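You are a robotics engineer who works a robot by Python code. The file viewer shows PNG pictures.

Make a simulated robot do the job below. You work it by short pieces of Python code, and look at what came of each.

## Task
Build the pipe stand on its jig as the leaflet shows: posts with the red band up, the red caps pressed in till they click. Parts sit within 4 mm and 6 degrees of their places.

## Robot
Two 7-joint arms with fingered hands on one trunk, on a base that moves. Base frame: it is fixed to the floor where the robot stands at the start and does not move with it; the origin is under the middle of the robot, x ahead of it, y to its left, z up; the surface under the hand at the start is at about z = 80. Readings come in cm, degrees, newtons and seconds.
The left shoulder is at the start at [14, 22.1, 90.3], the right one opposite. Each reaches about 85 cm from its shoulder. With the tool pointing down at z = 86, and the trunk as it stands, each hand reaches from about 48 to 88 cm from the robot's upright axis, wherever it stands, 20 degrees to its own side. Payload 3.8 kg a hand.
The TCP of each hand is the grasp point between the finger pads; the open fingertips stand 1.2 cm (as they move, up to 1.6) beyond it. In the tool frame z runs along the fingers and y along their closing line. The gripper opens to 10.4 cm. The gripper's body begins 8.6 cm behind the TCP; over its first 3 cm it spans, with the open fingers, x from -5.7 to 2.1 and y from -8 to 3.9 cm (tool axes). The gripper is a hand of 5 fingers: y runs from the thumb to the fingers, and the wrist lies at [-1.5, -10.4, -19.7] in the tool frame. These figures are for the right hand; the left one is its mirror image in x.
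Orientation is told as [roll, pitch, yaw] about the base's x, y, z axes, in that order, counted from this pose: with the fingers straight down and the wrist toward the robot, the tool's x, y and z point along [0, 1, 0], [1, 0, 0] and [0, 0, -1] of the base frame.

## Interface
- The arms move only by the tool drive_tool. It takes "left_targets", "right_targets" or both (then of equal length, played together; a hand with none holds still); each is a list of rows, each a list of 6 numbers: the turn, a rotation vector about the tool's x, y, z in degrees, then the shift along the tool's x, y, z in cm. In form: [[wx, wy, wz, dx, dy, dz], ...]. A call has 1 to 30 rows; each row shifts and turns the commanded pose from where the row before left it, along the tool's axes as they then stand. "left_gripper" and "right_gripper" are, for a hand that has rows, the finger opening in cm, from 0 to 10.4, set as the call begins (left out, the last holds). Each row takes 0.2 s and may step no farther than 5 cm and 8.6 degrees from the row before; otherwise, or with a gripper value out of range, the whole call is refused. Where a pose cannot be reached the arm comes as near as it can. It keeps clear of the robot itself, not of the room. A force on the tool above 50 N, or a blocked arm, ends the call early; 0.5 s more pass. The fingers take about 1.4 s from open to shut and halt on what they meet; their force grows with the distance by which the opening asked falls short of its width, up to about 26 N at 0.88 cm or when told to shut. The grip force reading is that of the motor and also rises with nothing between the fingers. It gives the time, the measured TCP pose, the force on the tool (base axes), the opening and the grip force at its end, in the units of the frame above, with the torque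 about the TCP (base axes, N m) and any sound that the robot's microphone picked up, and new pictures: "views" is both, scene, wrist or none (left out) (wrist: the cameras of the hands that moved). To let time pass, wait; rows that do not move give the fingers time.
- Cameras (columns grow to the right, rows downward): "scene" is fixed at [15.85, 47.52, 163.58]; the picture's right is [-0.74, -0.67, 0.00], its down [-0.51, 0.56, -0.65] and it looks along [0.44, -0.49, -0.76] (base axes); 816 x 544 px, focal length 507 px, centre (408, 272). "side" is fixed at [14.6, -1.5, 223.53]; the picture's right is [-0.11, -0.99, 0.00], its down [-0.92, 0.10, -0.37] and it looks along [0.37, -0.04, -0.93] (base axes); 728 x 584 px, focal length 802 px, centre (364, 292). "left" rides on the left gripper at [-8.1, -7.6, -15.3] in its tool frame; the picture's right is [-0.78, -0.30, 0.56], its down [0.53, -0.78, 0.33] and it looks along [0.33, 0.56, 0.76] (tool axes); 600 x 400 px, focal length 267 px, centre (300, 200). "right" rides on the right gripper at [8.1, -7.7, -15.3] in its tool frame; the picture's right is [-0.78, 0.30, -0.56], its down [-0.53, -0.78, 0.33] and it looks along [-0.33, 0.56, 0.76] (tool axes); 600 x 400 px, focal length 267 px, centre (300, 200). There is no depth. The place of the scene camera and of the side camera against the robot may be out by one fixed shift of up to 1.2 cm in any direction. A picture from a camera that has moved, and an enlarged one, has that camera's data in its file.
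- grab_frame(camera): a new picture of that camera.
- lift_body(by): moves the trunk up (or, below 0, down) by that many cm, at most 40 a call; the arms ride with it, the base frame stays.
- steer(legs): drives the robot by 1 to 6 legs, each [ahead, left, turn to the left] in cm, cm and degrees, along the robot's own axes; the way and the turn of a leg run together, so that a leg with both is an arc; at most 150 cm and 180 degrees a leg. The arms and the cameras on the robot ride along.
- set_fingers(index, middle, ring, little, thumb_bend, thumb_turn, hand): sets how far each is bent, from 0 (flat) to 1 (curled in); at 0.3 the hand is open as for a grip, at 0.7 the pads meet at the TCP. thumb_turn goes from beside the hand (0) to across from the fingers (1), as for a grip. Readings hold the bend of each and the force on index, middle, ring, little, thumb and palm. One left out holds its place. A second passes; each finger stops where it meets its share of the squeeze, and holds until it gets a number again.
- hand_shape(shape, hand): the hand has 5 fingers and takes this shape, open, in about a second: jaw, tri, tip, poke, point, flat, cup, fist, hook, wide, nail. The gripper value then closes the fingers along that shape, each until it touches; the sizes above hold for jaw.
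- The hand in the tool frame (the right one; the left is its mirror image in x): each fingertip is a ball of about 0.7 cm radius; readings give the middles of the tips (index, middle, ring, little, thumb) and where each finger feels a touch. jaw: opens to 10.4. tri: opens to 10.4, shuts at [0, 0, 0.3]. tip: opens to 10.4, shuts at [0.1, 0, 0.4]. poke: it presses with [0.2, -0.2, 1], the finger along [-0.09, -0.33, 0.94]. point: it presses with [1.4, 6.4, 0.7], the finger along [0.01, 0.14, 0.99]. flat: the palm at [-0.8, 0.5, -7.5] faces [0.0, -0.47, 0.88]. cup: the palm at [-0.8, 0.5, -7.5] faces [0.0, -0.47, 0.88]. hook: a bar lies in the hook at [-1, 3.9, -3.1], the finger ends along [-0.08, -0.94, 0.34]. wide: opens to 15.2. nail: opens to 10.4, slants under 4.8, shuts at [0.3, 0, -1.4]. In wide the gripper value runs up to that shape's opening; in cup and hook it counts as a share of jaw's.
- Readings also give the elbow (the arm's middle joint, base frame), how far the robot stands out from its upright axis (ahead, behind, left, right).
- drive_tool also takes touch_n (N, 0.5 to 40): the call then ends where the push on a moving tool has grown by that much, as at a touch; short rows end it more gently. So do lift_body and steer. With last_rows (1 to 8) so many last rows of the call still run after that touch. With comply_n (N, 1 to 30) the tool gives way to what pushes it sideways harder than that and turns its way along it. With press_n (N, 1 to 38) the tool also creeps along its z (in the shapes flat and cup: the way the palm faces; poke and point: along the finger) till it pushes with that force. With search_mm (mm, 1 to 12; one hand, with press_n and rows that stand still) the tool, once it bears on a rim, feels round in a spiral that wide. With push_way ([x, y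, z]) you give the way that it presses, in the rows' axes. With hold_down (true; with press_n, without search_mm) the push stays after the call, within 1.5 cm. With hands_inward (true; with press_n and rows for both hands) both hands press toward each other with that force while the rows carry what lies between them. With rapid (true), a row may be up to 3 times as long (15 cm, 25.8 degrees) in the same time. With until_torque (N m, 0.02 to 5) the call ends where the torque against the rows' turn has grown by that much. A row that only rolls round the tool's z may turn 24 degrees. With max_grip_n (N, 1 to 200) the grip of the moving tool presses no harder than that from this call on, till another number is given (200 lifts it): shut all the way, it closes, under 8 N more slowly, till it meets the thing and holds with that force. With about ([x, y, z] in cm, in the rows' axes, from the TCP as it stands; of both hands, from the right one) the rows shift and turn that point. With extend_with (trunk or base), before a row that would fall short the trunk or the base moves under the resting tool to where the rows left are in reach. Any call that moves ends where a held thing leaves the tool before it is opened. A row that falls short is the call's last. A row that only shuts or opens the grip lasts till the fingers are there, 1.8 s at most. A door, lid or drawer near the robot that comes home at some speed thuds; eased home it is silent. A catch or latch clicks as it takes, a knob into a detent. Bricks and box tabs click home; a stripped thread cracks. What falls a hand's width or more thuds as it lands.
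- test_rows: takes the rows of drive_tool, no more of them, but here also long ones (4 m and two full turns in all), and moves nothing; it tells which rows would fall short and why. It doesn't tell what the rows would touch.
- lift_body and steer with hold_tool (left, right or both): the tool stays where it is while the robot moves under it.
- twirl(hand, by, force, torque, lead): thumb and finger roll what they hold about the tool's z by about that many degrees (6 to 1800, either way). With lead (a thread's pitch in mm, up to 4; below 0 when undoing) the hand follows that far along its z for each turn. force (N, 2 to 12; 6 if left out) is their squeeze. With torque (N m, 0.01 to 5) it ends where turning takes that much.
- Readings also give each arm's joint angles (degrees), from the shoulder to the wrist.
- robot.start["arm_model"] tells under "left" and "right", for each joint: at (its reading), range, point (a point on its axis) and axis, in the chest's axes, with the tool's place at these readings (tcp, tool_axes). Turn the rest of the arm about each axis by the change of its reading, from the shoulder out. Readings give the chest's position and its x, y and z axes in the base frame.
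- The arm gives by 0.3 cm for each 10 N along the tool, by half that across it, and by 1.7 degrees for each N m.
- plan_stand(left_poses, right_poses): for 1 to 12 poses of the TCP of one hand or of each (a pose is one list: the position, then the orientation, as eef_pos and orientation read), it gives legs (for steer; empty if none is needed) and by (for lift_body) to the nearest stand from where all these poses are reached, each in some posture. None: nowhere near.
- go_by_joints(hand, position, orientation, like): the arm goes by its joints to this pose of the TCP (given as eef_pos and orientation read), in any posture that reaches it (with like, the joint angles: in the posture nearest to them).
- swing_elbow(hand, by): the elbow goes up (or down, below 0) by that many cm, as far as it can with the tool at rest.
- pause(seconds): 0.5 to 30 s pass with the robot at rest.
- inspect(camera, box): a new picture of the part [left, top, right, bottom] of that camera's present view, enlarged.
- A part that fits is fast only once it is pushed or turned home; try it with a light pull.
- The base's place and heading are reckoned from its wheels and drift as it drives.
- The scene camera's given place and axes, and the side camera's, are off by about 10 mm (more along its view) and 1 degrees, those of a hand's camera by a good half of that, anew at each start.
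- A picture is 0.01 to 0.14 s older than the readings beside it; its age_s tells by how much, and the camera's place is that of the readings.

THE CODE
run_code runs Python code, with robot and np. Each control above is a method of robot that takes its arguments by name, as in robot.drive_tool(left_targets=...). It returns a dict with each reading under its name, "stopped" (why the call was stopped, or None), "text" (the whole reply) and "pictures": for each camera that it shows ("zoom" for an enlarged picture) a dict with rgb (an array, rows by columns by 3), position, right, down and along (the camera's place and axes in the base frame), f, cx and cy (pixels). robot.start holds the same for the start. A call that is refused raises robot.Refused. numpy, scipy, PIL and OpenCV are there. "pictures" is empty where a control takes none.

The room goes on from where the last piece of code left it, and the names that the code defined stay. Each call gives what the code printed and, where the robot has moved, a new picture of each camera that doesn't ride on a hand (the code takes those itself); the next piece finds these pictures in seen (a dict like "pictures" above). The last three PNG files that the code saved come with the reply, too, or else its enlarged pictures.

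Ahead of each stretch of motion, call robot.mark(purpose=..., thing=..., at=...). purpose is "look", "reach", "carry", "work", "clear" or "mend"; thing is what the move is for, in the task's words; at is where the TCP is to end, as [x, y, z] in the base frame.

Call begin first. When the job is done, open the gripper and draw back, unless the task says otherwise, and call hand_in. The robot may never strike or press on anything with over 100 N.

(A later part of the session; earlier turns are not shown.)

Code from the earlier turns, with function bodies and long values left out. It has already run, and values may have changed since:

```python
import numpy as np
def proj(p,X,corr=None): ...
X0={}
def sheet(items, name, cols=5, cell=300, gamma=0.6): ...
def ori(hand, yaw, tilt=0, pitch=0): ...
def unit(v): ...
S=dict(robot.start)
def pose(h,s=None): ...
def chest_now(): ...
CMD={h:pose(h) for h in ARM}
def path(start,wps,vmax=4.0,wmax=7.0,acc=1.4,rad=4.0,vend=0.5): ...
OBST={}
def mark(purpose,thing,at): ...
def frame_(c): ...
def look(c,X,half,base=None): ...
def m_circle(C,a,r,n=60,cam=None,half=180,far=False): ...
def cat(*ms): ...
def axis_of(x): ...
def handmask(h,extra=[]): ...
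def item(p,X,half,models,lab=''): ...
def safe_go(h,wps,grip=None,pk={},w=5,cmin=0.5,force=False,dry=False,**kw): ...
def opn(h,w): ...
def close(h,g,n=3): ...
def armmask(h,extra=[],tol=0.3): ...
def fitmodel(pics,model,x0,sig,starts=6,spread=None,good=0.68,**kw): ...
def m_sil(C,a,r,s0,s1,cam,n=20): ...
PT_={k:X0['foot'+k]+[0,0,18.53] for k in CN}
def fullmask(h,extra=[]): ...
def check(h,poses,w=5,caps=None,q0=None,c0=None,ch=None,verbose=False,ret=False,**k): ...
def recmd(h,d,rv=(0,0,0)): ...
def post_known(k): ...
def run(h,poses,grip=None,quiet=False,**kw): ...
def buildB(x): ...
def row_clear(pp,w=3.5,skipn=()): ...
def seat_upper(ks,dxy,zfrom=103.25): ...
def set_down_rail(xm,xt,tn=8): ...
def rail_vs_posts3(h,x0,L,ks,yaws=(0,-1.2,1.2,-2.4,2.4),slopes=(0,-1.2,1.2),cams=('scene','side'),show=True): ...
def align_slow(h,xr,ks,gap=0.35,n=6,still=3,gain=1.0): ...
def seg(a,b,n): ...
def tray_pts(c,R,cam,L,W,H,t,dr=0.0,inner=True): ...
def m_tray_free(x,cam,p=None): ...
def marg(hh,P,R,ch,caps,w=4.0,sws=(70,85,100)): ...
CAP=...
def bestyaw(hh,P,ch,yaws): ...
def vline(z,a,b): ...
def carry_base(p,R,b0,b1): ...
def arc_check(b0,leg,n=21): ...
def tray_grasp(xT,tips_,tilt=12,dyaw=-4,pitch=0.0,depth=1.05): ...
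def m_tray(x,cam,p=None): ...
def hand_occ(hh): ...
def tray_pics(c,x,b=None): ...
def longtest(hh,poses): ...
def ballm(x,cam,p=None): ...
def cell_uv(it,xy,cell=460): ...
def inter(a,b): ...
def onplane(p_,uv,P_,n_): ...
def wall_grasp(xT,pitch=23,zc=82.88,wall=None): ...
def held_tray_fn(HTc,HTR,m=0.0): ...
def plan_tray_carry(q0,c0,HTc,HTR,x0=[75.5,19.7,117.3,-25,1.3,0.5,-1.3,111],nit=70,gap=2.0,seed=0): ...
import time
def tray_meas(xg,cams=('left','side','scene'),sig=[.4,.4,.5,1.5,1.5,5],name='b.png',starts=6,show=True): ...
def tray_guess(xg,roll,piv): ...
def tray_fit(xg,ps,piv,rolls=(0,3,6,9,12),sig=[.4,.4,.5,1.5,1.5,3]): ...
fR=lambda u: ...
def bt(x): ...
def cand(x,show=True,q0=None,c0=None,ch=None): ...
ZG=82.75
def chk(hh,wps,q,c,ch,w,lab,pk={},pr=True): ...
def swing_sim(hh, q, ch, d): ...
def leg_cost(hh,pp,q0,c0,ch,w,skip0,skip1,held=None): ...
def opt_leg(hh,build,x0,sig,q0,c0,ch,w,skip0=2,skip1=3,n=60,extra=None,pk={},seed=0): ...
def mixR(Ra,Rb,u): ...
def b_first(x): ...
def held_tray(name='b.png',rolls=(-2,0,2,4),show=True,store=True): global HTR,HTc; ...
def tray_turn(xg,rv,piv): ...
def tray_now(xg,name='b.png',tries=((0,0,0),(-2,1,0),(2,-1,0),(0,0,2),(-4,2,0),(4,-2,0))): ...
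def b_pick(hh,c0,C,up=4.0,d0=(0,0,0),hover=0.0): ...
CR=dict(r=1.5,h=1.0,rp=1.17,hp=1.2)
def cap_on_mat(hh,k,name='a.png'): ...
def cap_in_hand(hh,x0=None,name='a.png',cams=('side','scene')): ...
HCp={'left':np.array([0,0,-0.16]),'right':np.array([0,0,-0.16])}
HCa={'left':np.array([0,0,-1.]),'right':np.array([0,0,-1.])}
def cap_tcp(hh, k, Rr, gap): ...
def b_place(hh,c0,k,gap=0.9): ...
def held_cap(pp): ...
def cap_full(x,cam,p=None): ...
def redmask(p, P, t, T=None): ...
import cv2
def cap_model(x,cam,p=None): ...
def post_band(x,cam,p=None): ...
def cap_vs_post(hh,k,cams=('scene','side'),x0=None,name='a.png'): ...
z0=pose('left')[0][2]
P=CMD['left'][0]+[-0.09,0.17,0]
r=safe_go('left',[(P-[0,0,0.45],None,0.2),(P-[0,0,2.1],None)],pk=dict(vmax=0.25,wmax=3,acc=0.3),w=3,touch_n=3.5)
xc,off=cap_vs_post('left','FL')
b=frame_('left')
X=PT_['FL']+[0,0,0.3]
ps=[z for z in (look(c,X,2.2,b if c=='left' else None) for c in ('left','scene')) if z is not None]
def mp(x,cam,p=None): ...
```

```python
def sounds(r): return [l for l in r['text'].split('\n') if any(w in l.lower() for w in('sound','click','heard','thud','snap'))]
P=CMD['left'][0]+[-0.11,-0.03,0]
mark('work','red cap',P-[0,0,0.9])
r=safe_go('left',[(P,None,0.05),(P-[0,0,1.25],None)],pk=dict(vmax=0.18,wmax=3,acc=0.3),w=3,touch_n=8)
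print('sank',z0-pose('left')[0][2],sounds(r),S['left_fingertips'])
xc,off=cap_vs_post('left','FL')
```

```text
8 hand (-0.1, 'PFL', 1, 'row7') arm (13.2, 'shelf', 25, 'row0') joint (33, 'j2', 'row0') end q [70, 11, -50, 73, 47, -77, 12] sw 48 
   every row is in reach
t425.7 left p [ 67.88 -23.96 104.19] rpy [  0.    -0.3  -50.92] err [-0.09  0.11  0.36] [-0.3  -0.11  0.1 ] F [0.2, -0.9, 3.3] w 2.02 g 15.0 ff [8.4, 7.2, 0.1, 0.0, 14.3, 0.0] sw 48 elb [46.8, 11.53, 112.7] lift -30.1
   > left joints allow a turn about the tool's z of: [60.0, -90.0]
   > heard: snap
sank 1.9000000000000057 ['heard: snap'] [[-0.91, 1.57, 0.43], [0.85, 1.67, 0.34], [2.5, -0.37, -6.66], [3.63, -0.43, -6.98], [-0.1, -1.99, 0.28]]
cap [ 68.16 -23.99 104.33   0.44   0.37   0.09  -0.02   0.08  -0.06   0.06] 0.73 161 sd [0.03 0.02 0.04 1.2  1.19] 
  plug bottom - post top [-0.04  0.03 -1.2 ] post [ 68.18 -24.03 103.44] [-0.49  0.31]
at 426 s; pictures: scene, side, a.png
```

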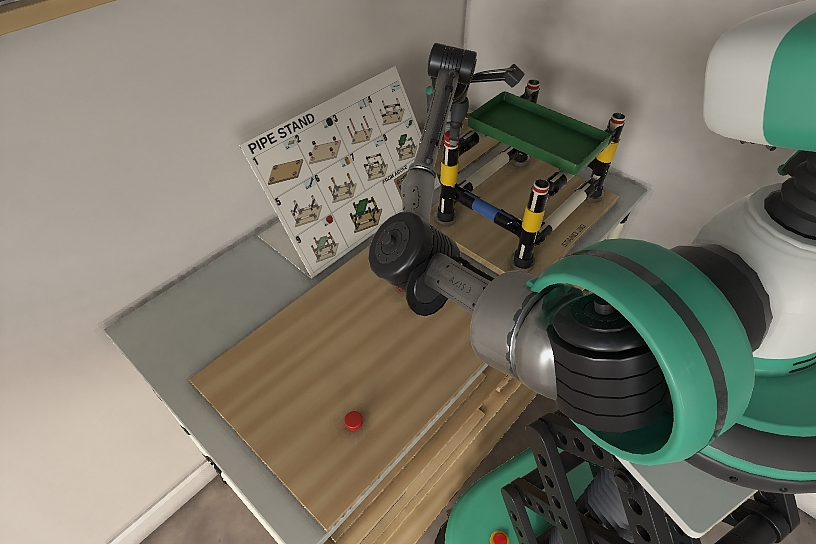

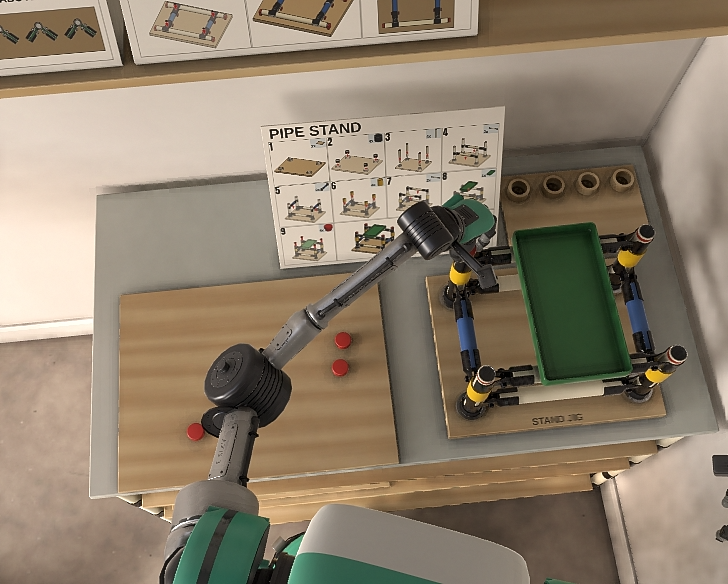

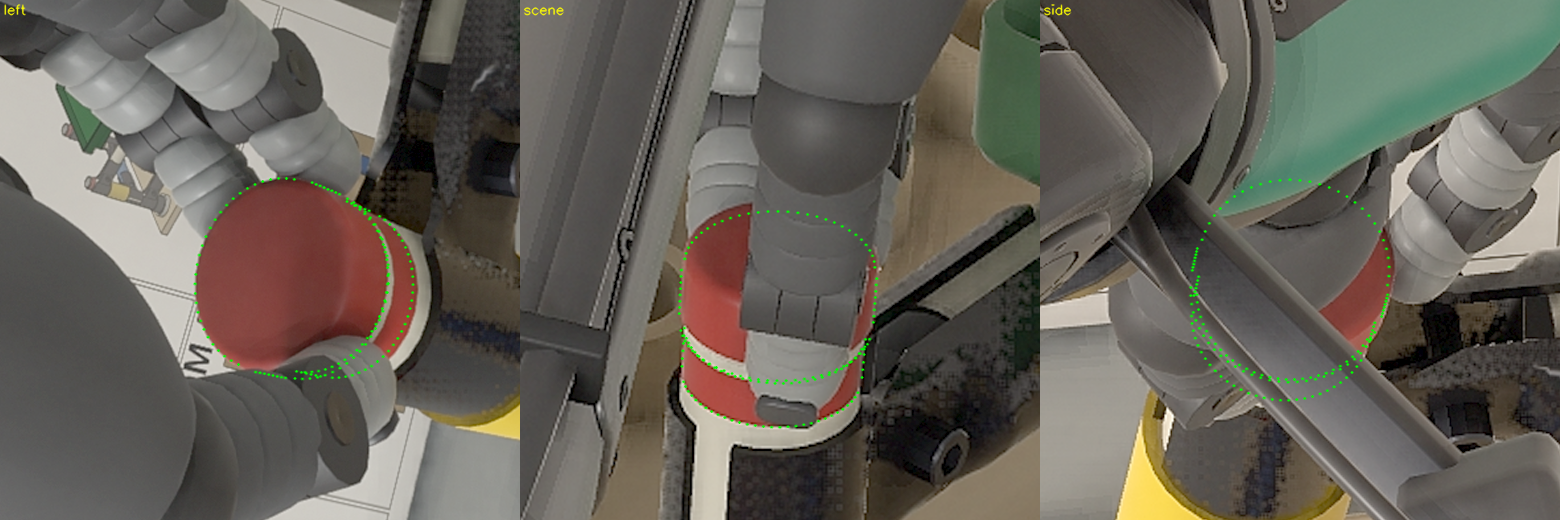

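```python
def gap_pics(hh,k,cams=('scene',)):
    b=frame_(hh); X=PT_[k]+[0,0,0.0]; ps=[z for z in (look(c,X,2.6,b if c==hh else None) for c in (hh,)+tuple(cams)) if z is not None]
    return [item(q,X,2.6,[(post_band,post_known(k))],q['cam']) for q in ps]
it0=gap_pics('left','FL'); zh=pose('left')[0][2]
mark('work','red cap',pose('left')[0]+[0,0,0.2])
r=run('left',path(CMD['left'],[(CMD['left'][0]+[0,0,0.6],None)],vmax=0.2,acc=0.3)+[(CMD['left'][0]+[0,0,0.6],CMD['left'][1])]*2,touch_n=7)
print('rose',pose('left')[0][2]-zh,sounds(r),S.get('left_mean force'))
sheet(it0+gap_pics('left','FL'),'a.png',cols=4,cell=400,gamma=0.55)
```

```text
t426.9 left p [ 67.82 -23.97 104.47] rpy [  0.     0.2  -50.92] err [-0.15  0.1   0.04] [0.09 0.2  0.1 ] F [0.2, 0.4, -1.5] w 2.03 g 14.8 ff [8.2, 6.6, 0.0, 0.1, 13.7, 0.1] sw 48 elb [46.29, 11.61, 112.85] lift -30.1
   > left joints allow a turn about the tool's z of: [60.0, -90.0]
rose 0.28000000000000114 [] [-0.01, -0.04, -2.0]
at 427 s; pictures: scene, side, a.png
```

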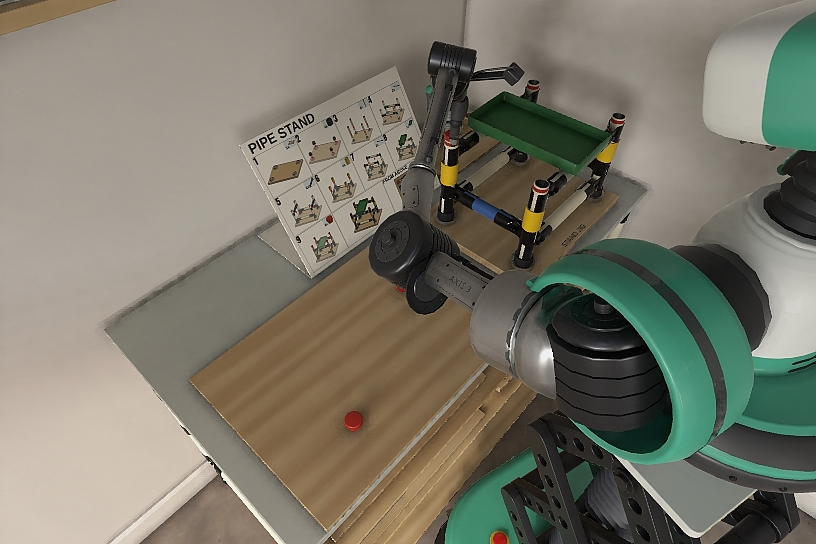

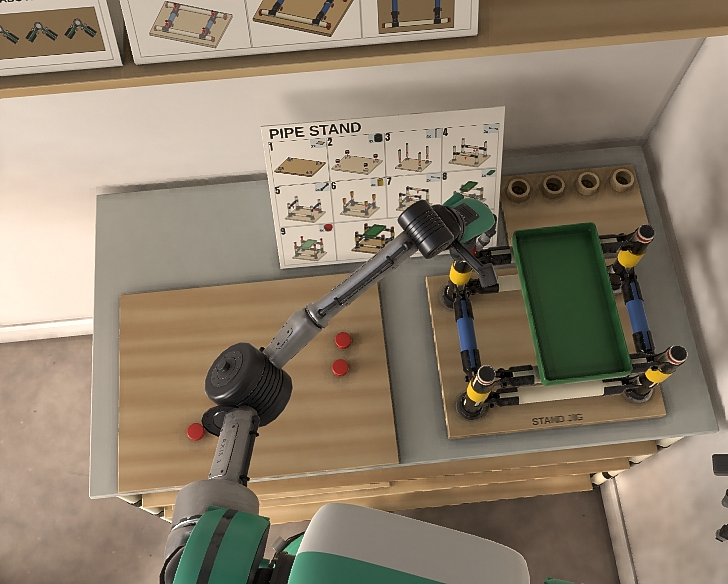

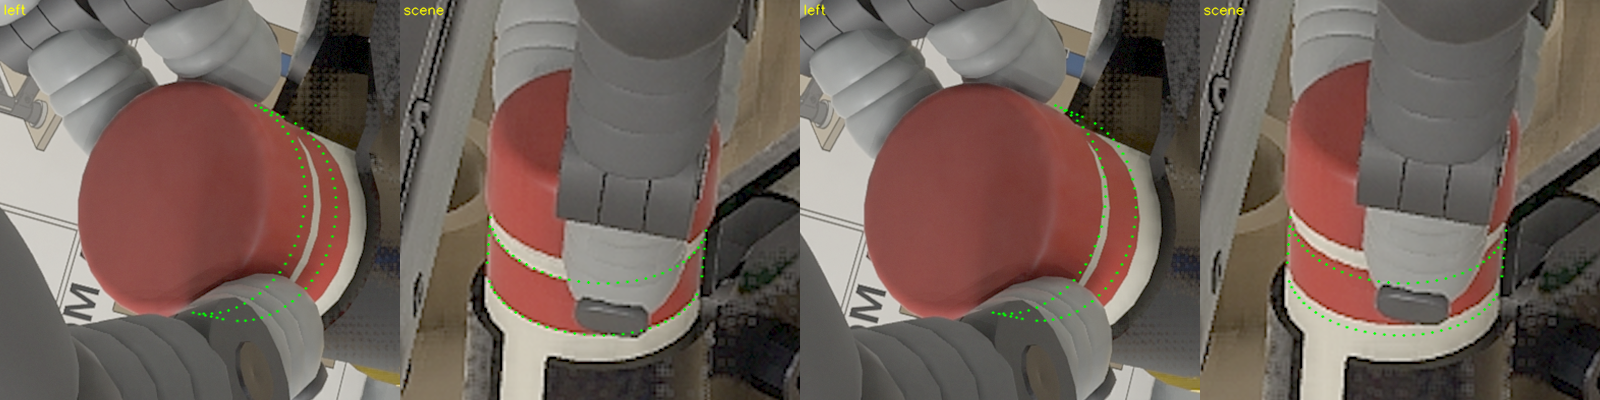

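```python
mark('work','red cap',pose('left')[0]+[0.17,-0.12,-0.25])
r=run('left',path(CMD['left'],[(CMD['left'][0]+[0.17,-0.12,-0.55],None)],vmax=0.25,acc=0.3))
mark('clear','red cap',pose('left')[0])
r=opn('left',4.6)
def capped(k,name='a.png',cams=('scene','side'),store=True,its=None):
    F=X0['foot'+k]; T=PT_[k].copy(); ps=[z for z in (look(c,T-[0,0,0.3],3.5) for c in cams) if z is not None]
    def m(x,cam,p=None):
        a=unit(x[:3]-(F-[0,0,2.6])); an=np.degrees(np.arctan(a[:2]/a[2])); return cat(post_band(np.r_[x[:3],an],cam),cap_model(np.r_[x[:3]+a*x[3],an],cam))
    hm=[handmask(hh,[]) for hh in('left','right')]; am=[armmask(hh) for hh in('left','right')]
    x,inf=fitmodel(ps,m,np.r_[T,1.05],[.25,.25,.15,.2],mask=lambda q,P,t:redmask(q,P,t)&hm[0](q,P,t)&hm[1](q,P,t),searches=(0.3,0.2,0.1,0.06),starts=4,good=0.8)
    print(k,'post top',x[:3],'cap top above it %.2f'%x[3],'off foot',(x[:3]-F)[:2],inf['inl'],inf['n']); o=[item(p,T-[0,0,0.3],3,[(m,x)],k) for p in ps]
    if its is None: sheet(o,name,cols=4,cell=400,gamma=0.55)
    else: its+=o
    if store and inf['inl']>0.6: PT_[k][:2]=x[:2]
    return x
capped('FL')
```

```text
t427.7 left p [ 67.99 -24.22 104.24] rpy [  0.    -0.1  -50.92] err [-0.14 -0.03  0.36] [-0.14  0.01  0.1 ] F [0.0, 1.3, 2.7] w 2.03 g 14.9 ff [7.8, 7.0, 0.1, 0.1, 14.8, 0.0] sw 48 elb [46.53, 11.83, 112.82] lift -30.1
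   > left joints allow a turn about the tool's z of: [60.0, -90.0]
t429.4 left p [ 68.04 -24.15 104.06] rpy [  0.     0.   -50.92] err [-0.1   0.04  0.18] [-0.06  0.08  0.1 ] F [-0.4, -0.8, -1.5] w 4.58 g 0.0 ff [0.0, 0.0, 0.1, 0.0, 0.0, 0.0] sw 48 elb [46.27, 11.38, 112.66] lift -30.1
   > left joints allow a turn about the tool's z of: [60.0, -90.0]
FL post top [ 68.25 -24.14 103.4 ] cap top above it 1.04 off foot [-0.11  0.  ] 0.71 102
at 429 s; pictures: scene, side, a.png
```

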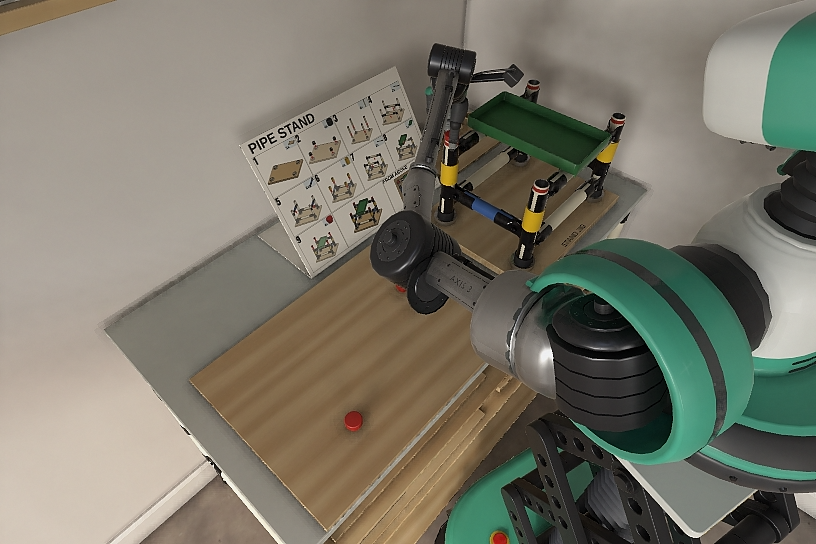

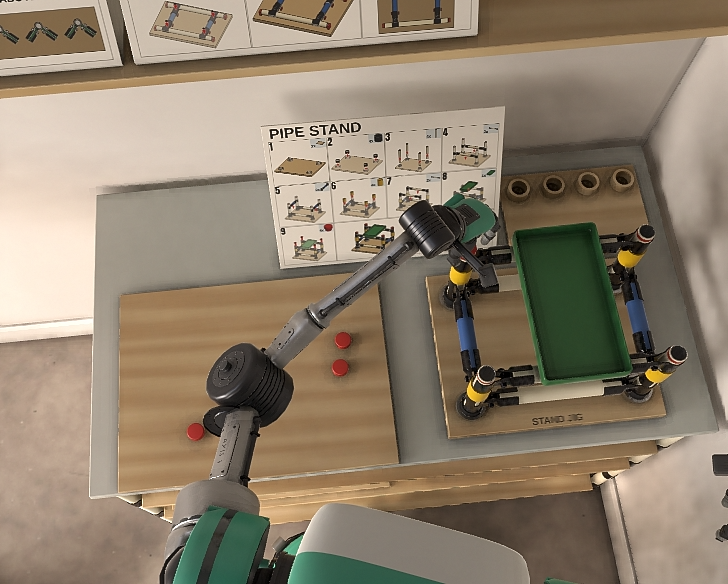

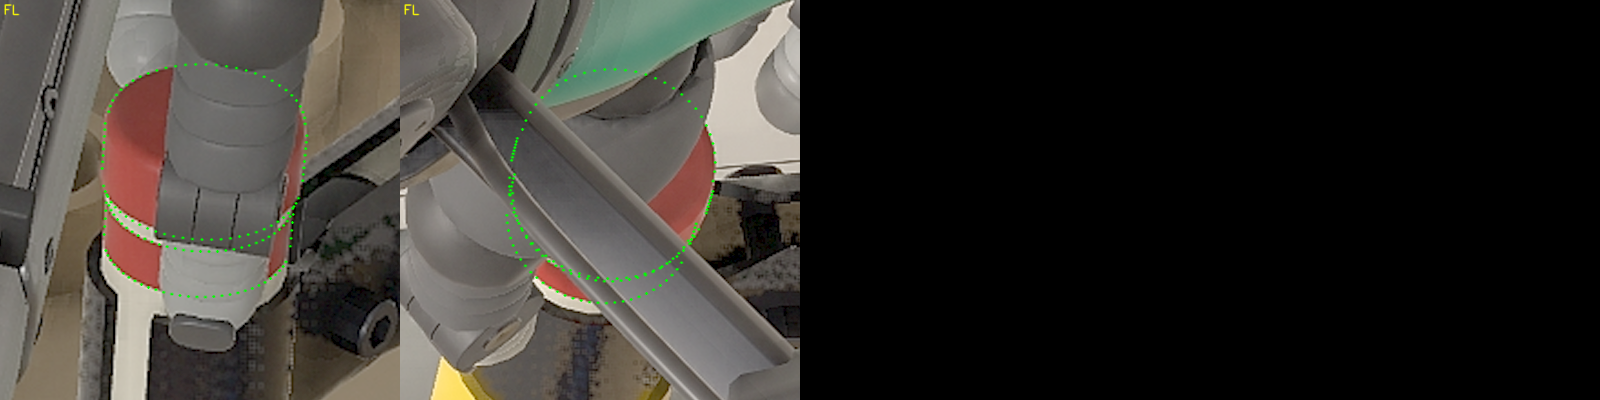

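```python
def cap_obst(k): a,b_,r_=OBST['P'+k]; OBST['P'+k]=(a,np.r_[b_[:2],103.3],1.65)
cap_obst('FL')
c0=CMD['left']; q0=np.array(S['left_joint angles']); ch=chest_now(); C4=np.r_[CAP['c4'][:2]+[-0.2,0.03],ZG]
bC=b_pick('left',c0,C4,4.0,(0,0,0),2.2)
xC,qC_,ppC=opt_leg('left',bC,[65,-11,104,25,-62,4,-5],[3,4,2,12,8,1.5,1.5],q0,c0,ch,4.6,skip0=3,skip1=0,n=60,extra=lambda Q,x:0.04*max(0,Q[-1][1]-70)+0.05*max(0,25-abs(Q[-1][5])))
print(row_clear(ppC,w=4.6).round(1).T)
for d in(-6,6): print(check('left',ppC,w=4.6,q0=swing_sim('left',q0,ch,d)))
q1,c1=chk('left',[(C4,None)],qC_,ppC[-1],ch,4,'down')
bD=b_place('left',c1,'NL')
xD,qD_,ppD=opt_leg('left',bD,[62,8,96,44,-50,1.5,2.5],[3,4,2,12,8,0.7,0.7],q1,c1,ch,3,skip0=0,skip1=4,n=50)
for d in(-8,8): print(check('left',ppD,w=3,q0=swing_sim('left',q1,ch,d),c0=c1))
```

```text
cost 13.8->12.3 (3.2, 12.0, 20, 16) len 62 [ 63. -12. 103.   1. -57.   8.  -8.] q [ 38. 111. -82. 124. 139. -14. -76.] sw 129
[[ 0.9  2.   0.9  3.2  5.8  9.   9.   9.   9.   9.   9.   9.   9.   9.   9.   9.   9.   9. ]
 [12.9 12.  13.9 15.9 17.4 18.2 17.9 18.3 19.6 22.2 24.1 22.5 20.9 19.3 17.7 16.4 15.6 15.1]]
hand (0.9, 'PFL', 1, 'row0') arm (12.0, 'shelf', 25, 'row1') joint (15, 'j1', 'row17') end q [-50, 42, 40, 124, 82, -59, -49] sw 72
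hand (0.9, 'PFL', 1, 'row0') arm (11.9, 'shelf', 25, 'row1') joint (20, 'j4', 'row10') end q [42, 111, -85, 124, 135, -15, -72] sw 127
   down 2 hand (9.0, 'table', 0, 'row0') arm (12.9, 'table', 21, 'row1') joint (21, 'j4', 'row0') end q [39, 108, -86, 121, 140, -13, -78] sw 129
cost 50.4->8.4 (5.6, 14.2, 18, 10) len 66 [ 55.  17.  93.  46. -98.   2.   3.] q [ 69.  20. -57. 103.  76. -80.  -8.] sw 57
hand (1.9, 'PNL', 1, 'row17') arm (14.2, 'table', 21, 'row0') joint (18, 'j4', 'row8') end q [87, 27, -78, 103, 91, -64, -6] sw 79
hand (5.4, 'PNL', 0, 'row17') arm (14.2, 'table', 21, 'row0') joint (0, 'j5', 'row0') end q [-54, 147, 61, 104, 129, -34, -20] sw 117
at 429 s; pictures: none, as the robot has not moved
```

```python
for y4,via in((-75,[66,-6,103,30]),(-90,[66,-6,103,30]),(-105,[66,-6,103,30]),(-90,[66,0,98,40]),(-30,[66,0,98,10]),(-90,[62,-10,104,10])):
    x=via+[y4,6,-4]; pp=path(c0,bC(x)); print(x,len(pp))
    for d in(-6,0,6):
        qs=swing_sim('left',q0,ch,d); s_,q=check('left',pp,w=4.6,q0=qs,ret=True); print('    ',s_[s_.find('joint'):],end=' | ')
        q1,c1=chk('left',[(C4,None)],q,pp[-1],ch,4,'down',pr=False); bD=b_place('left',c1,'NL'); s_=check('left',path(c1,bD([57,12,95,46,max(y4,-90),1.5,2.5])),w=3,q0=q1,c0=c1); print(s_[s_.find('joint'):])
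```

```text
[66, -6, 103, 30, -75, 6, -4] 19
     joint (25, 'j1', 'row18') end q [-41, 43, 37, 117, 88, -73, -66] sw 67 | joint (18, 'j4', 'row9') end q [60, 15, -51, 111, 53, -90, 15] sw 47
     joint (11, 'j5', 'row18') end q [23, 109, -67, 117, 152, -27, -99] sw 132 | joint (0, 'j2', 'row12') end q [-55, 147, 65, 112, 93, -37, 32] sw 115
     joint (16, 'j5', 'row18') end q [28, 109, -71, 117, 148, -28, -96] sw 129 | joint (16, 'j5', 'row0') end q [63, 18, -54, 111, 56, -87, 17] sw 52
[66, -6, 103, 30, -90, 6, -4] 19
     joint (29, 'j1', 'row18') end q [-36, 48, 33, 113, 92, -80, -78] sw 68 | joint (24, 'j4', 'row9') end q [60, 15, -49, 106, 63, -88, -2] sw 46
     joint (22, 'j1', 'row18') end q [-43, 55, 34, 113, 98, -73, -79] sw 77 | joint (23, 'j1', 'row0') end q [64, 18, -53, 106, 67, -84, 0] sw 51
     joint (16, 'j5', 'row18') end q [17, 106, -58, 113, 147, -38, -105] sw 129 | joint (17, 'j5', 'row0') end q [65, 18, -54, 106, 67, -83, 1] sw 53
[66, -6, 103, 30, -105, 6, -4] 19
     joint (29, 'j6', 'row16') end q [-32, 54, 27, 109, 96, -86, -89] sw 71 | joint (23, 'j6', 'row14') end q [60, 15, -49, 106, 63, -88, -2] sw 46
     joint (24, 'j1', 'row18') end q [-42, 64, 29, 109, 104, -76, -91] sw 83 | joint (0, 'j2', 'row12') end q [-52, 147, 60, 108, 119, -31, -3] sw 118
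     joint (22, 'j5', 'row18') end q [9, 103, -47, 109, 142, -49, -111] sw 126 | joint (22, 'j5', 'row1') end q [65, 18, -54, 106, 67, -83, 1] sw 53
[66, 0, 98, 40, -90, 6, -4] 19
     joint (27, 'j1', 'row18') end q [-38, 50, 33, 113, 94, -78, -78] sw 70 | joint (24, 'j4', 'row9') end q [61, 16, -50, 106, 64, -87, -1] sw 47
     joint (11, 'j5', 'row18') end q [9, 108, -52, 113, 153, -37, -109] sw 133 | joint (0, 'j2', 'row12') end q [-53, 147, 60, 108, 118, -31, -2] sw 118
     joint (16, 'j5', 'row18') end q [17, 106, -58, 113, 147, -38, -105] sw 129 | joint (17, 'j5', 'row0') end q [65, 18, -54, 106, 67, -83, 1] sw 53
[66, 0, 98, 10, -30, 6, -4] 19
     joint (10, 'j1', 'row18') end q [-56, 37, 39, 133, 59, -49, -13] sw 72 | joint (2, 'j6', 'row14') end q [60, 6, -56, 113, 25, -111, 57] sw 46
     joint (11, 'j4', 'row15') end q [41, 114, -88, 133, 12, -12, 69] sw 129 | joint (5, 'j6', 'row14') end q [65, 9, -60, 113, 31, -108, 62] sw 53
     joint (11, 'j4', 'row15') end q [45, 114, -91, 133, 17, -12, 64] sw 127 | joint (6, 'j4', 'row7') end q [69, 11, -63, 113, 35, -106, 65] sw 58
[62, -10, 104, 10, -90, 6, -4] 18
     joint (26, 'j4', 'row8') end q [-37, 49, 33, 113, 93, -79, -78] sw 69 | joint (24, 'j4', 'row9') end q [61, 15, -49, 106, 63, -88, -1] sw 46
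     joint (12, 'j5', 'row17') end q [11, 108, -54, 113, 151, -37, -108] sw 132 | joint (0, 'j2', 'row13') end q [-55, 147, 62, 107, 115, -33, -1] sw 116
     joint (18, 'j5', 'row17') end q [20, 106, -61, 113, 146, -38, -104] sw 128 | joint (18, 'j5', 'row0') end q [66, 19, -55, 106, 68, -82, 1] sw 54
at 429 s; pictures: none, as the robot has not moved
```

```python
bC=b_pick('left',c0,C4,5.0,(0,0,0),2.2); x=[64,-8,104,25,-86,5,-4]
pp=path(c0,bC(x)); print(row_clear(pp,w=4.6).round(1).T)
mark('reach','red cap',C4)
r=safe_go('left',bC(x),w=4.6); print(S['left_joint angles'])
xh,xf=cap_on_mat('left','c4')
its=[]; capped('FL',its=its); sheet(its,'b.png',cols=4,cell=400,gamma=0.55)
```

```text
[[ 0.8  2.6  2.2  2.9  5.6  8.3  9.   9.   9.   9.   9.   9.   9.   9.   9.   9.   9.   9.   9. ]
 [12.9 11.5 11.8 12.9 14.  15.2 16.6 18.1 19.  20.  22.  25.2 24.  22.4 20.7 18.7 17.  15.7 15.1]]
19 hand (0.8, 'PFL', 1, 'row0') arm (11.5, 'shelf', 25, 'row1') joint (11, 'j5', 'row18') end q [13, 108, -56, 114, 153, -34, -107] sw 132 
   every row is in reach
t433.9 left p [47.39 24.77 85.23] rpy [ -0.1    0.1  -85.72] err [-0.41  0.02  0.28] [0.09 0.11 0.28] F [0.3, 0.3, 0.8] w 4.6 g 0.0 ff [0.0, 0.0, 0.0, 0.0, 0.0, 0.0] sw 131 elb [27.93, 43.98, 129.3] lift -30.1
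   > left joints allow a turn about the tool's z of: [140.0, -80.0]
[17.4, 107.8, -59.9, 114.4, 149.4, -34.3, -103.9]
hand cam [47.98 24.75 82.9 ] 0.75 | z free [48.06 24.69 82.76] 0.89 | fixed [48.04 24.73 82.9 ] 0.94 | tcp [47.39 24.77 85.23]
FL post top [ 68.25 -24.12 103.42] cap top above it 1.07 off foot [-0.1   0.03] 0.73 296
at 434 s; pictures: scene, side, a.png, b.png
```

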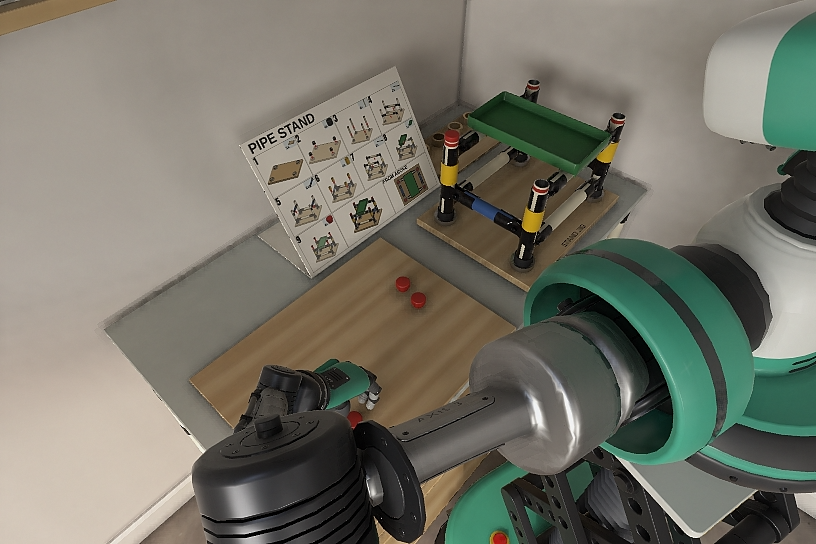

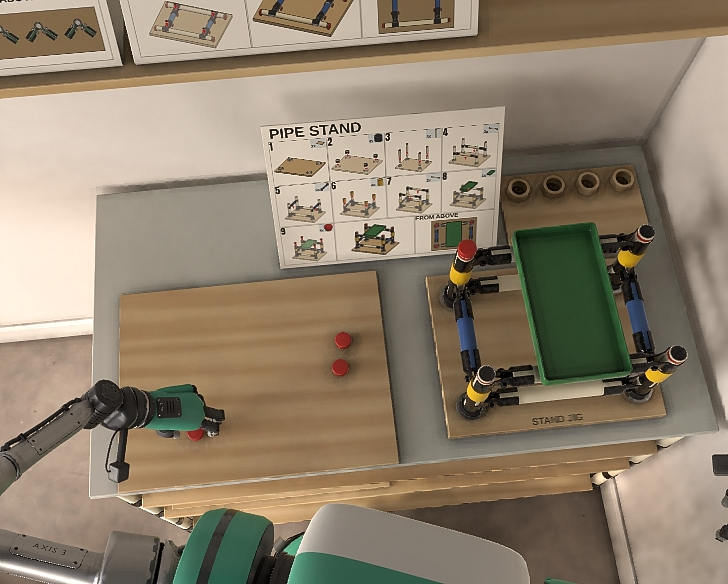

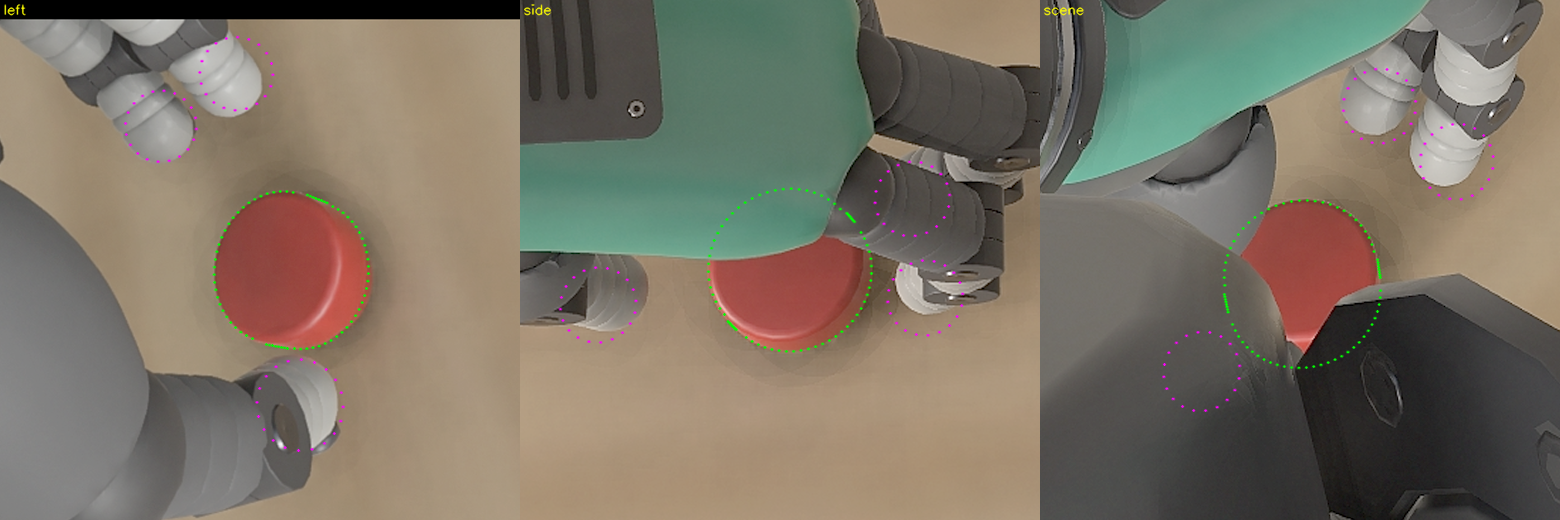

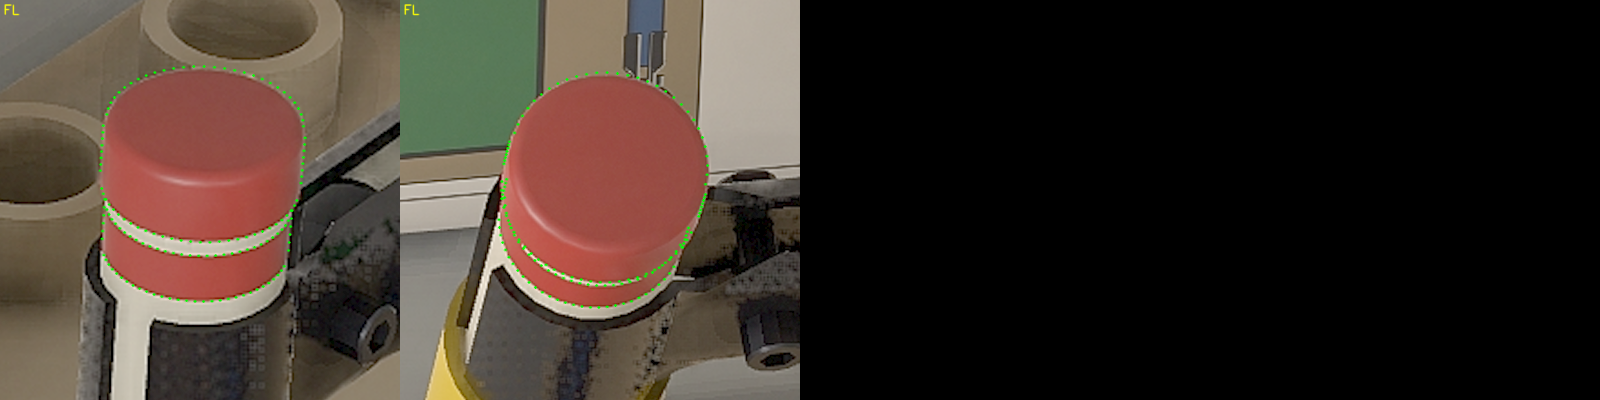

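```python
d=np.r_[47.93,24.73,82.7]-pose('left')[0]; print(d)
mark('reach','red cap',pose('left')[0]+d)
r=safe_go('left',[(CMD['left'][0]+d*[1,1,0.35],None,0.5),(CMD['left'][0]+d,None)],pk=dict(vmax=0.9,wmax=3,acc=0.5),w=4.6)
x=cap_in_hand('left',xh,name='b.png'); p,R=pose('left'); o=R.T@(x[:3]-p)
if abs(o[0])<0.25 and abs(o[1])<0.4 and abs(o[2]+0.2)<0.2:
    r=close('left',15); print(S['left_fingertips'],S['left_touch'])
    p,R=pose('left'); x=cap_in_hand('left',np.r_[p+R@np.array([0.08,0.08,-0.21]),0,0])
```

```text
[ 0.54 -0.04 -2.53]
4 hand (9.0, 'table', 0, 'row0') arm (12.7, 'table', 21, 'row3') joint (15, 'j5', 'row0') end q [16, 103, -59, 111, 147, -34, -104] sw 129 
   every row is in reach
t435.1 left p [48.03 24.78 82.57] rpy [ -0.1    0.1  -85.72] err [-0.32  0.07  0.15] [0.09 0.11 0.28] F [0.3, -0.1, -0.1] w 4.6 g 0.1 ff [0.0, 0.1, 0.0, 0.0, 0.1, 0.0] sw 130 elb [28.43, 44.1, 126.68] lift -30.1
   > left joints allow a turn about the tool's z of: [140.0, -70.0]
cap [47.93 24.68 82.78  1.25  0.25] 0.84 76 in tool [-0.11  0.09 -0.21] [ 0.02 -0.   -1.  ]
t438.0 left p [48.03 24.76 82.59] rpy [ -0.1    0.1  -85.72] err [-0.32  0.05  0.17] [0.09 0.11 0.28] F [-0.5, -0.6, -1.3] w 2.2 g 15.4 ff [7.7, 6.6, 0.0, 0.1, 14.2, 0.0] sw 130 elb [28.84, 44.24, 126.89] lift -30.1
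   > left joints allow a turn about the tool's z of: [140.0, -70.0]
[[-0.96, 1.86, 0.43], [0.82, 1.78, 0.39], [2.54, -0.51, -6.57], [3.72, -0.59, -6.92], [0.02, -1.8, 0.34]] [[-0.68, 1.5, 0.42], [0.61, 1.28, 0.4], None, None, [-0.05, -1.25, 0.36]]
cap [47.9  24.51 82.8   0.36 -0.55] 0.98 56 in tool [-0.14  0.24 -0.21] [ 0.    0.01 -1.  ]
at 438 s; pictures: scene, side, b.png, a.png
```

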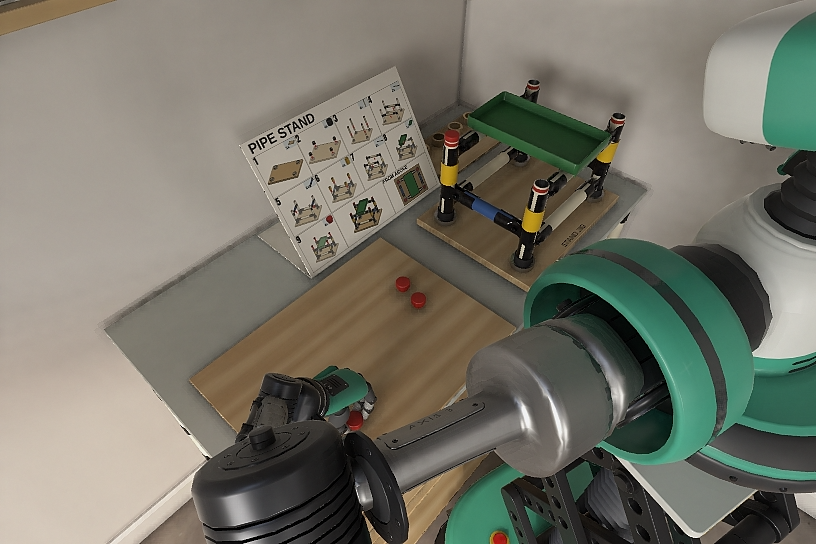

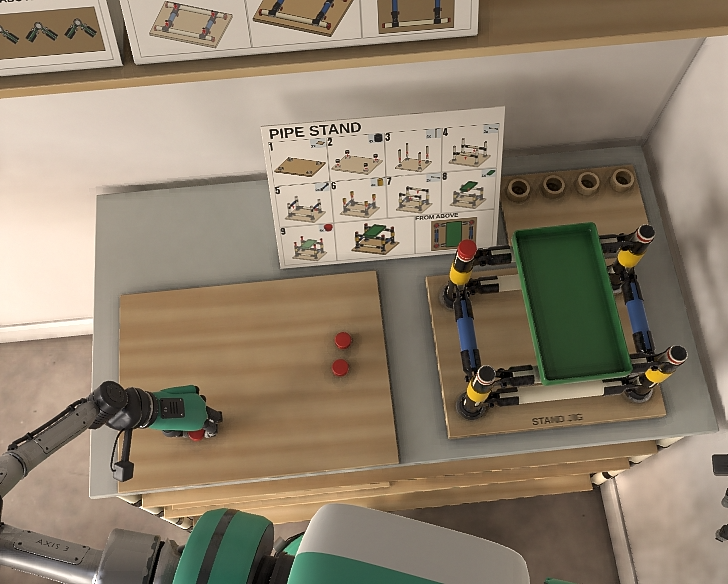

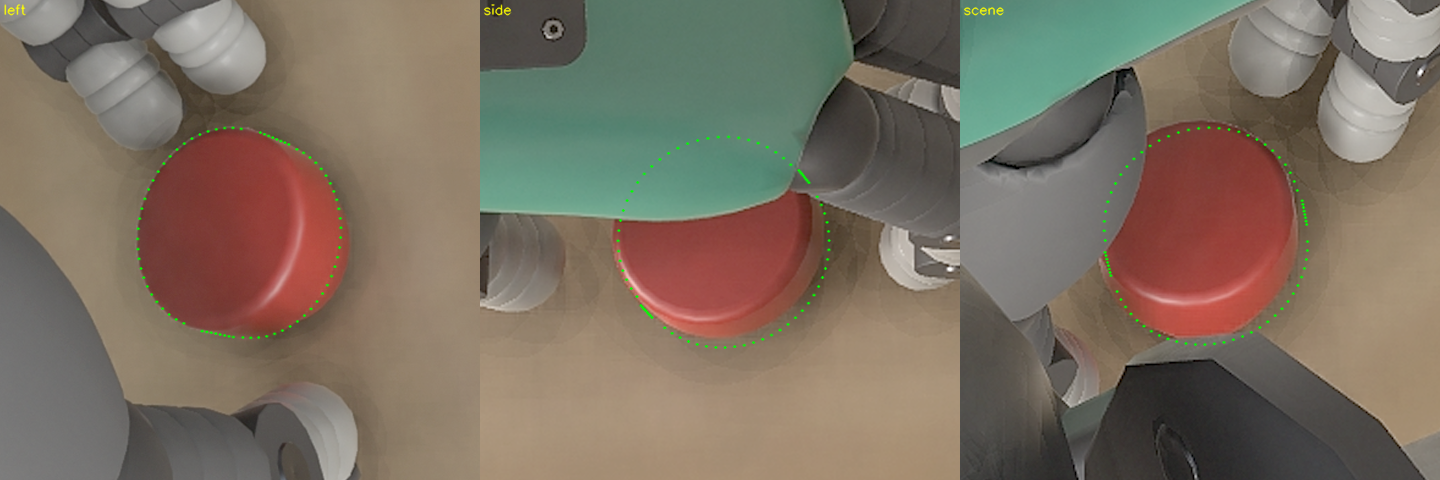

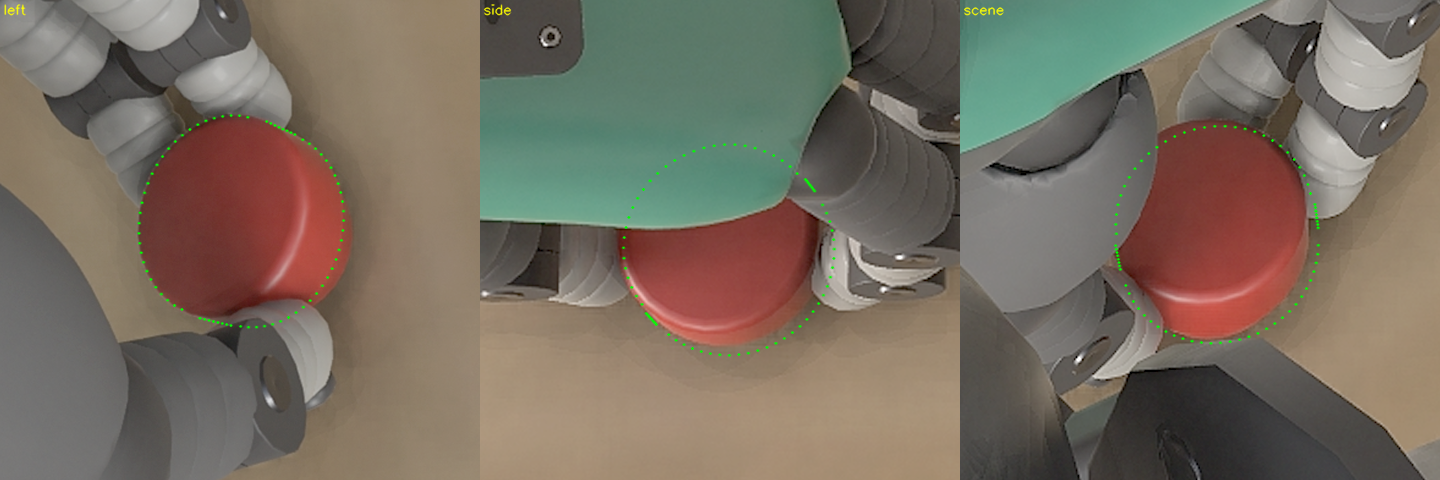

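```python
HCp['left']=R.T@(x[:3]-p); HCa['left']=R.T@axis_of(x[3:5]); recmd('left',[-0.2,0.02,0.14])
c0=CMD['left']; q0=np.array(S['left_joint angles']); ch=chest_now(); bD=b_place('left',c0,'NL'); QS=[swing_sim('left',q0,ch,d) for d in(-6,0,5)]
t=time.time()
for x in ([57,12,95,46,-80,1.5,2.5],[55,17,93,46,-80,1.5,2.5],[60,14,92,30,-75,1.5,2.5],[60,16,96,30,-70,1.5,2.5],[56,16,100,10,-75,1.5,2.5],[62,18,98,10,-75,1.5,2.5],[58,18,96,70,-65,1.5,2.5]):
    pp=path(c0,bD(x)); print(x,len(pp),round(held_cap(pp),1))
    for q in QS: s_=check('left',pp,w=3,q0=q); print('     ',s_[s_.find('arm'):])
```

```text
[57, 12, 95, 46, -80, 1.5, 2.5] 18 6.5
      arm (13.8, 'table', 21, 'row0') joint (21, 'j4', 'row9') end q [74, 25, -65, 109, 68, -76, 16] sw 66
      arm (13.8, 'table', 21, 'row0') joint (16, 'j5', 'row0') end q [63, 18, -53, 109, 59, -86, 11] sw 51
      arm (13.8, 'table', 21, 'row0') joint (0, 'j2', 'row11') end q [-46, 147, 54, 111, 110, -26, 18] sw 123
[55, 17, 93, 46, -80, 1.5, 2.5] 18 6.4
      arm (13.8, 'table', 21, 'row0') joint (17, 'j4', 'row9') end q [74, 24, -64, 109, 67, -76, 16] sw 65
      arm (13.8, 'table', 21, 'row0') joint (16, 'j5', 'row0') end q [62, 17, -52, 109, 59, -87, 11] sw 50
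      arm (13.8, 'table', 21, 'row0') joint (0, 'j5', 'row10') end q [-46, 147, 54, 111, 110, -26, 18] sw 123
[60, 14, 92, 30, -75, 1.5, 2.5] 18 6.7
      arm (13.9, 'table', 21, 'row0') joint (22, 'j4', 'row10') end q [76, 25, -67, 111, 65, -76, 23] sw 68
      arm (13.9, 'table', 21, 'row0') joint (16, 'j5', 'row0') end q [65, 19, -56, 111, 57, -85, 18] sw 54
      arm (13.9, 'table', 21, 'row0') joint (0, 'j2', 'row11') end q [-46, 147, 55, 113, 101, -28, 30] sw 123
[60, 16, 96, 30, -70, 1.5, 2.5] 19 6.6
      arm (13.8, 'table', 21, 'row0') joint (20, 'j4', 'row11') end q [75, 24, -66, 112, 61, -79, 29] sw 67
      arm (13.8, 'table', 21, 'row0') joint (16, 'j5', 'row0') end q [63, 18, -55, 112, 53, -88, 23] sw 53
      arm (13.8, 'table', 21, 'row0') joint (0, 'j2', 'row11') end q [-43, 147, 53, 114, 97, -26, 41] sw 125
[56, 16, 100, 10, -75, 1.5, 2.5] 19 6.7
      arm (13.8, 'table', 21, 'row0') joint (18, 'j4', 'row10') end q [73, 24, -64, 111, 63, -78, 22] sw 64
      arm (13.8, 'table', 21, 'row0') joint (0, 'j2', 'row13') end q [-53, 147, 62, 112, 95, -35, 32] sw 117
      arm (13.8, 'table', 21, 'row0') joint (0, 'j5', 'row9') end q [-45, 147, 54, 113, 102, -27, 30] sw 124
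[62, 18, 98, 10, -75, 1.5, 2.5] 19 7.3
      arm (13.9, 'table', 21, 'row0') joint (23, 'j4', 'row11') end q [76, 25, -67, 111, 65, -76, 23] sw 68
      arm (13.9, 'table', 21, 'row0') joint (16, 'j5', 'row0') end q [65, 19, -56, 111, 57, -85, 18] sw 54
      arm (13.9, 'table', 21, 'row0') joint (0, 'j2', 'row12') end q [-44, 147, 53, 113, 104, -25, 29] sw 125
[58, 18, 96, 70, -65, 1.5, 2.5] 19 6.6
      arm (13.8, 'table', 21, 'row0') joint (15, 'j4', 'row10') end q [71, 22, -63, 113, 56, -84, 33] sw 63
      arm (13.8, 'table', 21, 'row0') joint (0, 'j2', 'row11') end q [-57, 147, 67, 114, 83, -43, 50] sw 114
      arm (13.8, 'table', 21, 'row0') joint (0, 'j5', 'row8') end q [-35, 147, 46, 117, 96, -20, 52] sw 130
at 438 s; pictures: none, as the robot has not moved
```

```python
def bD2(x):
    Rr=ori('left',x[4]); T=cap_tcp('left','NL',Rr,0.9); return [(c0[0]+[0.3,0,2.2],c0[1],2),(np.array(x[:3]),mixR(c0[1],Rr,x[3]),10),(np.array(x[5:8]),Rr,12),(T+[1,2.5,2.6],Rr,3),(T,Rr)]
QS=[swing_sim('left',q0,ch,d) for d in(-5,0,5,9)]
for x in ([62,20,86,30,-75,58,-4,101],[66,18,86,30,-75,58,-4,101],[60,10,87,30,-75,56,-9,101],[64,10,88,30,-75,56,-9,102],[56,8,86,30,-75,54,-10,98],[60,12,87,100,-60,56,-8,100]):
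    pp=path(c0,bD2(x)); print(x,len(pp),round(held_cap(pp),1))
    for q in QS: s_=check('left',pp,w=3,q0=q); print('     ',s_[s_.find('arm'):])
```

```text
[62, 20, 86, 30, -75, 58, -4, 101] 20 6.3
      arm (13.8, 'table', 21, 'row0') joint (24, 'j5', 'row0') end q [77, 25, -68, 111, 66, -75, 24] sw 69
      arm (13.8, 'table', 21, 'row0') joint (16, 'j5', 'row0') end q [68, 21, -59, 111, 60, -82, 20] sw 58
      arm (13.8, 'table', 21, 'row0') joint (7, 'j5', 'row0') end q [62, 18, -53, 111, 56, -87, 17] sw 51
      arm (13.8, 'table', 21, 'row0') joint (0, 'j5', 'row0') end q [-47, 147, 56, 113, 100, -29, 31] sw 122
[66, 18, 86, 30, -75, 58, -4, 101] 20 6.7
      arm (13.8, 'table', 21, 'row0') joint (24, 'j5', 'row0') end q [78, 26, -69, 111, 67, -74, 24] sw 70
      arm (13.8, 'table', 21, 'row0') joint (16, 'j5', 'row0') end q [69, 22, -60, 111, 60, -82, 20] sw 59
      arm (13.8, 'table', 21, 'row0') joint (7, 'j5', 'row0') end q [62, 18, -53, 111, 56, -87, 17] sw 51
      arm (13.8, 'table', 21, 'row0') joint (0, 'j5', 'row0') end q [-46, 147, 55, 113, 102, -27, 30] sw 123
[60, 10, 87, 30, -75, 56, -9, 101] 19 5.8
      arm (13.8, 'table', 21, 'row0') joint (24, 'j5', 'row0') end q [75, 25, -66, 111, 65, -76, 23] sw 67
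      arm (13.8, 'table', 21, 'row0') joint (16, 'j5', 'row0') end q [66, 20, -57, 111, 58, -84, 19] sw 56
      arm (13.8, 'table', 21, 'row0') joint (0, 'j2', 'row11') end q [-53, 147, 62, 112, 96, -34, 32] sw 118
      arm (13.8, 'table', 21, 'row0') joint (0, 'j5', 'row0') end q [-47, 147, 56, 113, 100, -29, 31] sw 122
[64, 10, 88, 30, -75, 56, -9, 102] 19 6.4
      arm (13.8, 'table', 21, 'row0') joint (24, 'j5', 'row0') end q [77, 25, -68, 111, 66, -75, 23] sw 69
      arm (13.8, 'table', 21, 'row0') joint (16, 'j5', 'row0') end q [67, 20, -58, 111, 59, -84, 19] sw 57
      arm (13.8, 'table', 21, 'row0') joint (0, 'j2', 'row13') end q [-56, 147, 65, 112, 93, -37, 32] sw 115
      arm (13.8, 'table', 21, 'row0') joint (0, 'j5', 'row0') end q [-46, 147, 55, 113, 101, -28, 30] sw 123
[56, 8, 86, 30, -75, 54, -10, 98] 18 5.2
      arm (13.8, 'table', 21, 'row0') joint (24, 'j5', 'row0') end q [73, 24, -64, 111, 64, -78, 22] sw 65
      arm (13.8, 'table', 21, 'row0') joint (16, 'j5', 'row0') end q [64, 19, -55, 111, 57, -86, 18] sw 53
      arm (13.8, 'table', 21, 'row0') joint (0, 'j2', 'row10') end q [-52, 147, 61, 112, 96, -33, 32] sw 118
      arm (13.8, 'table', 21, 'row0') joint (0, 'j5', 'row0') end q [-43, 147, 52, 113, 106, -24, 29] sw 126
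[60, 12, 87, 100, -60, 56, -8, 100] 19 5.7
      arm (13.8, 'table', 21, 'row0') joint (21, 'j4', 'row11') end q [71, 21, -64, 114, 53, -86, 39] sw 63
      arm (13.8, 'table', 21, 'row0') joint (16, 'j5', 'row0') end q [62, 16, -55, 114, 45, -93, 32] sw 51
      arm (13.8, 'table', 21, 'row0') joint (0, 'j2', 'row9') end q [-21, 147, 31, 121, 136, -2, 27] sw 138
      arm (13.8, 'table', 21, 'row0') joint (0, 'j5', 'row0') end q [-21, 147, 31, 121, 136, -2, 27] sw 138
at 438 s; pictures: none, as the robot has not moved
```

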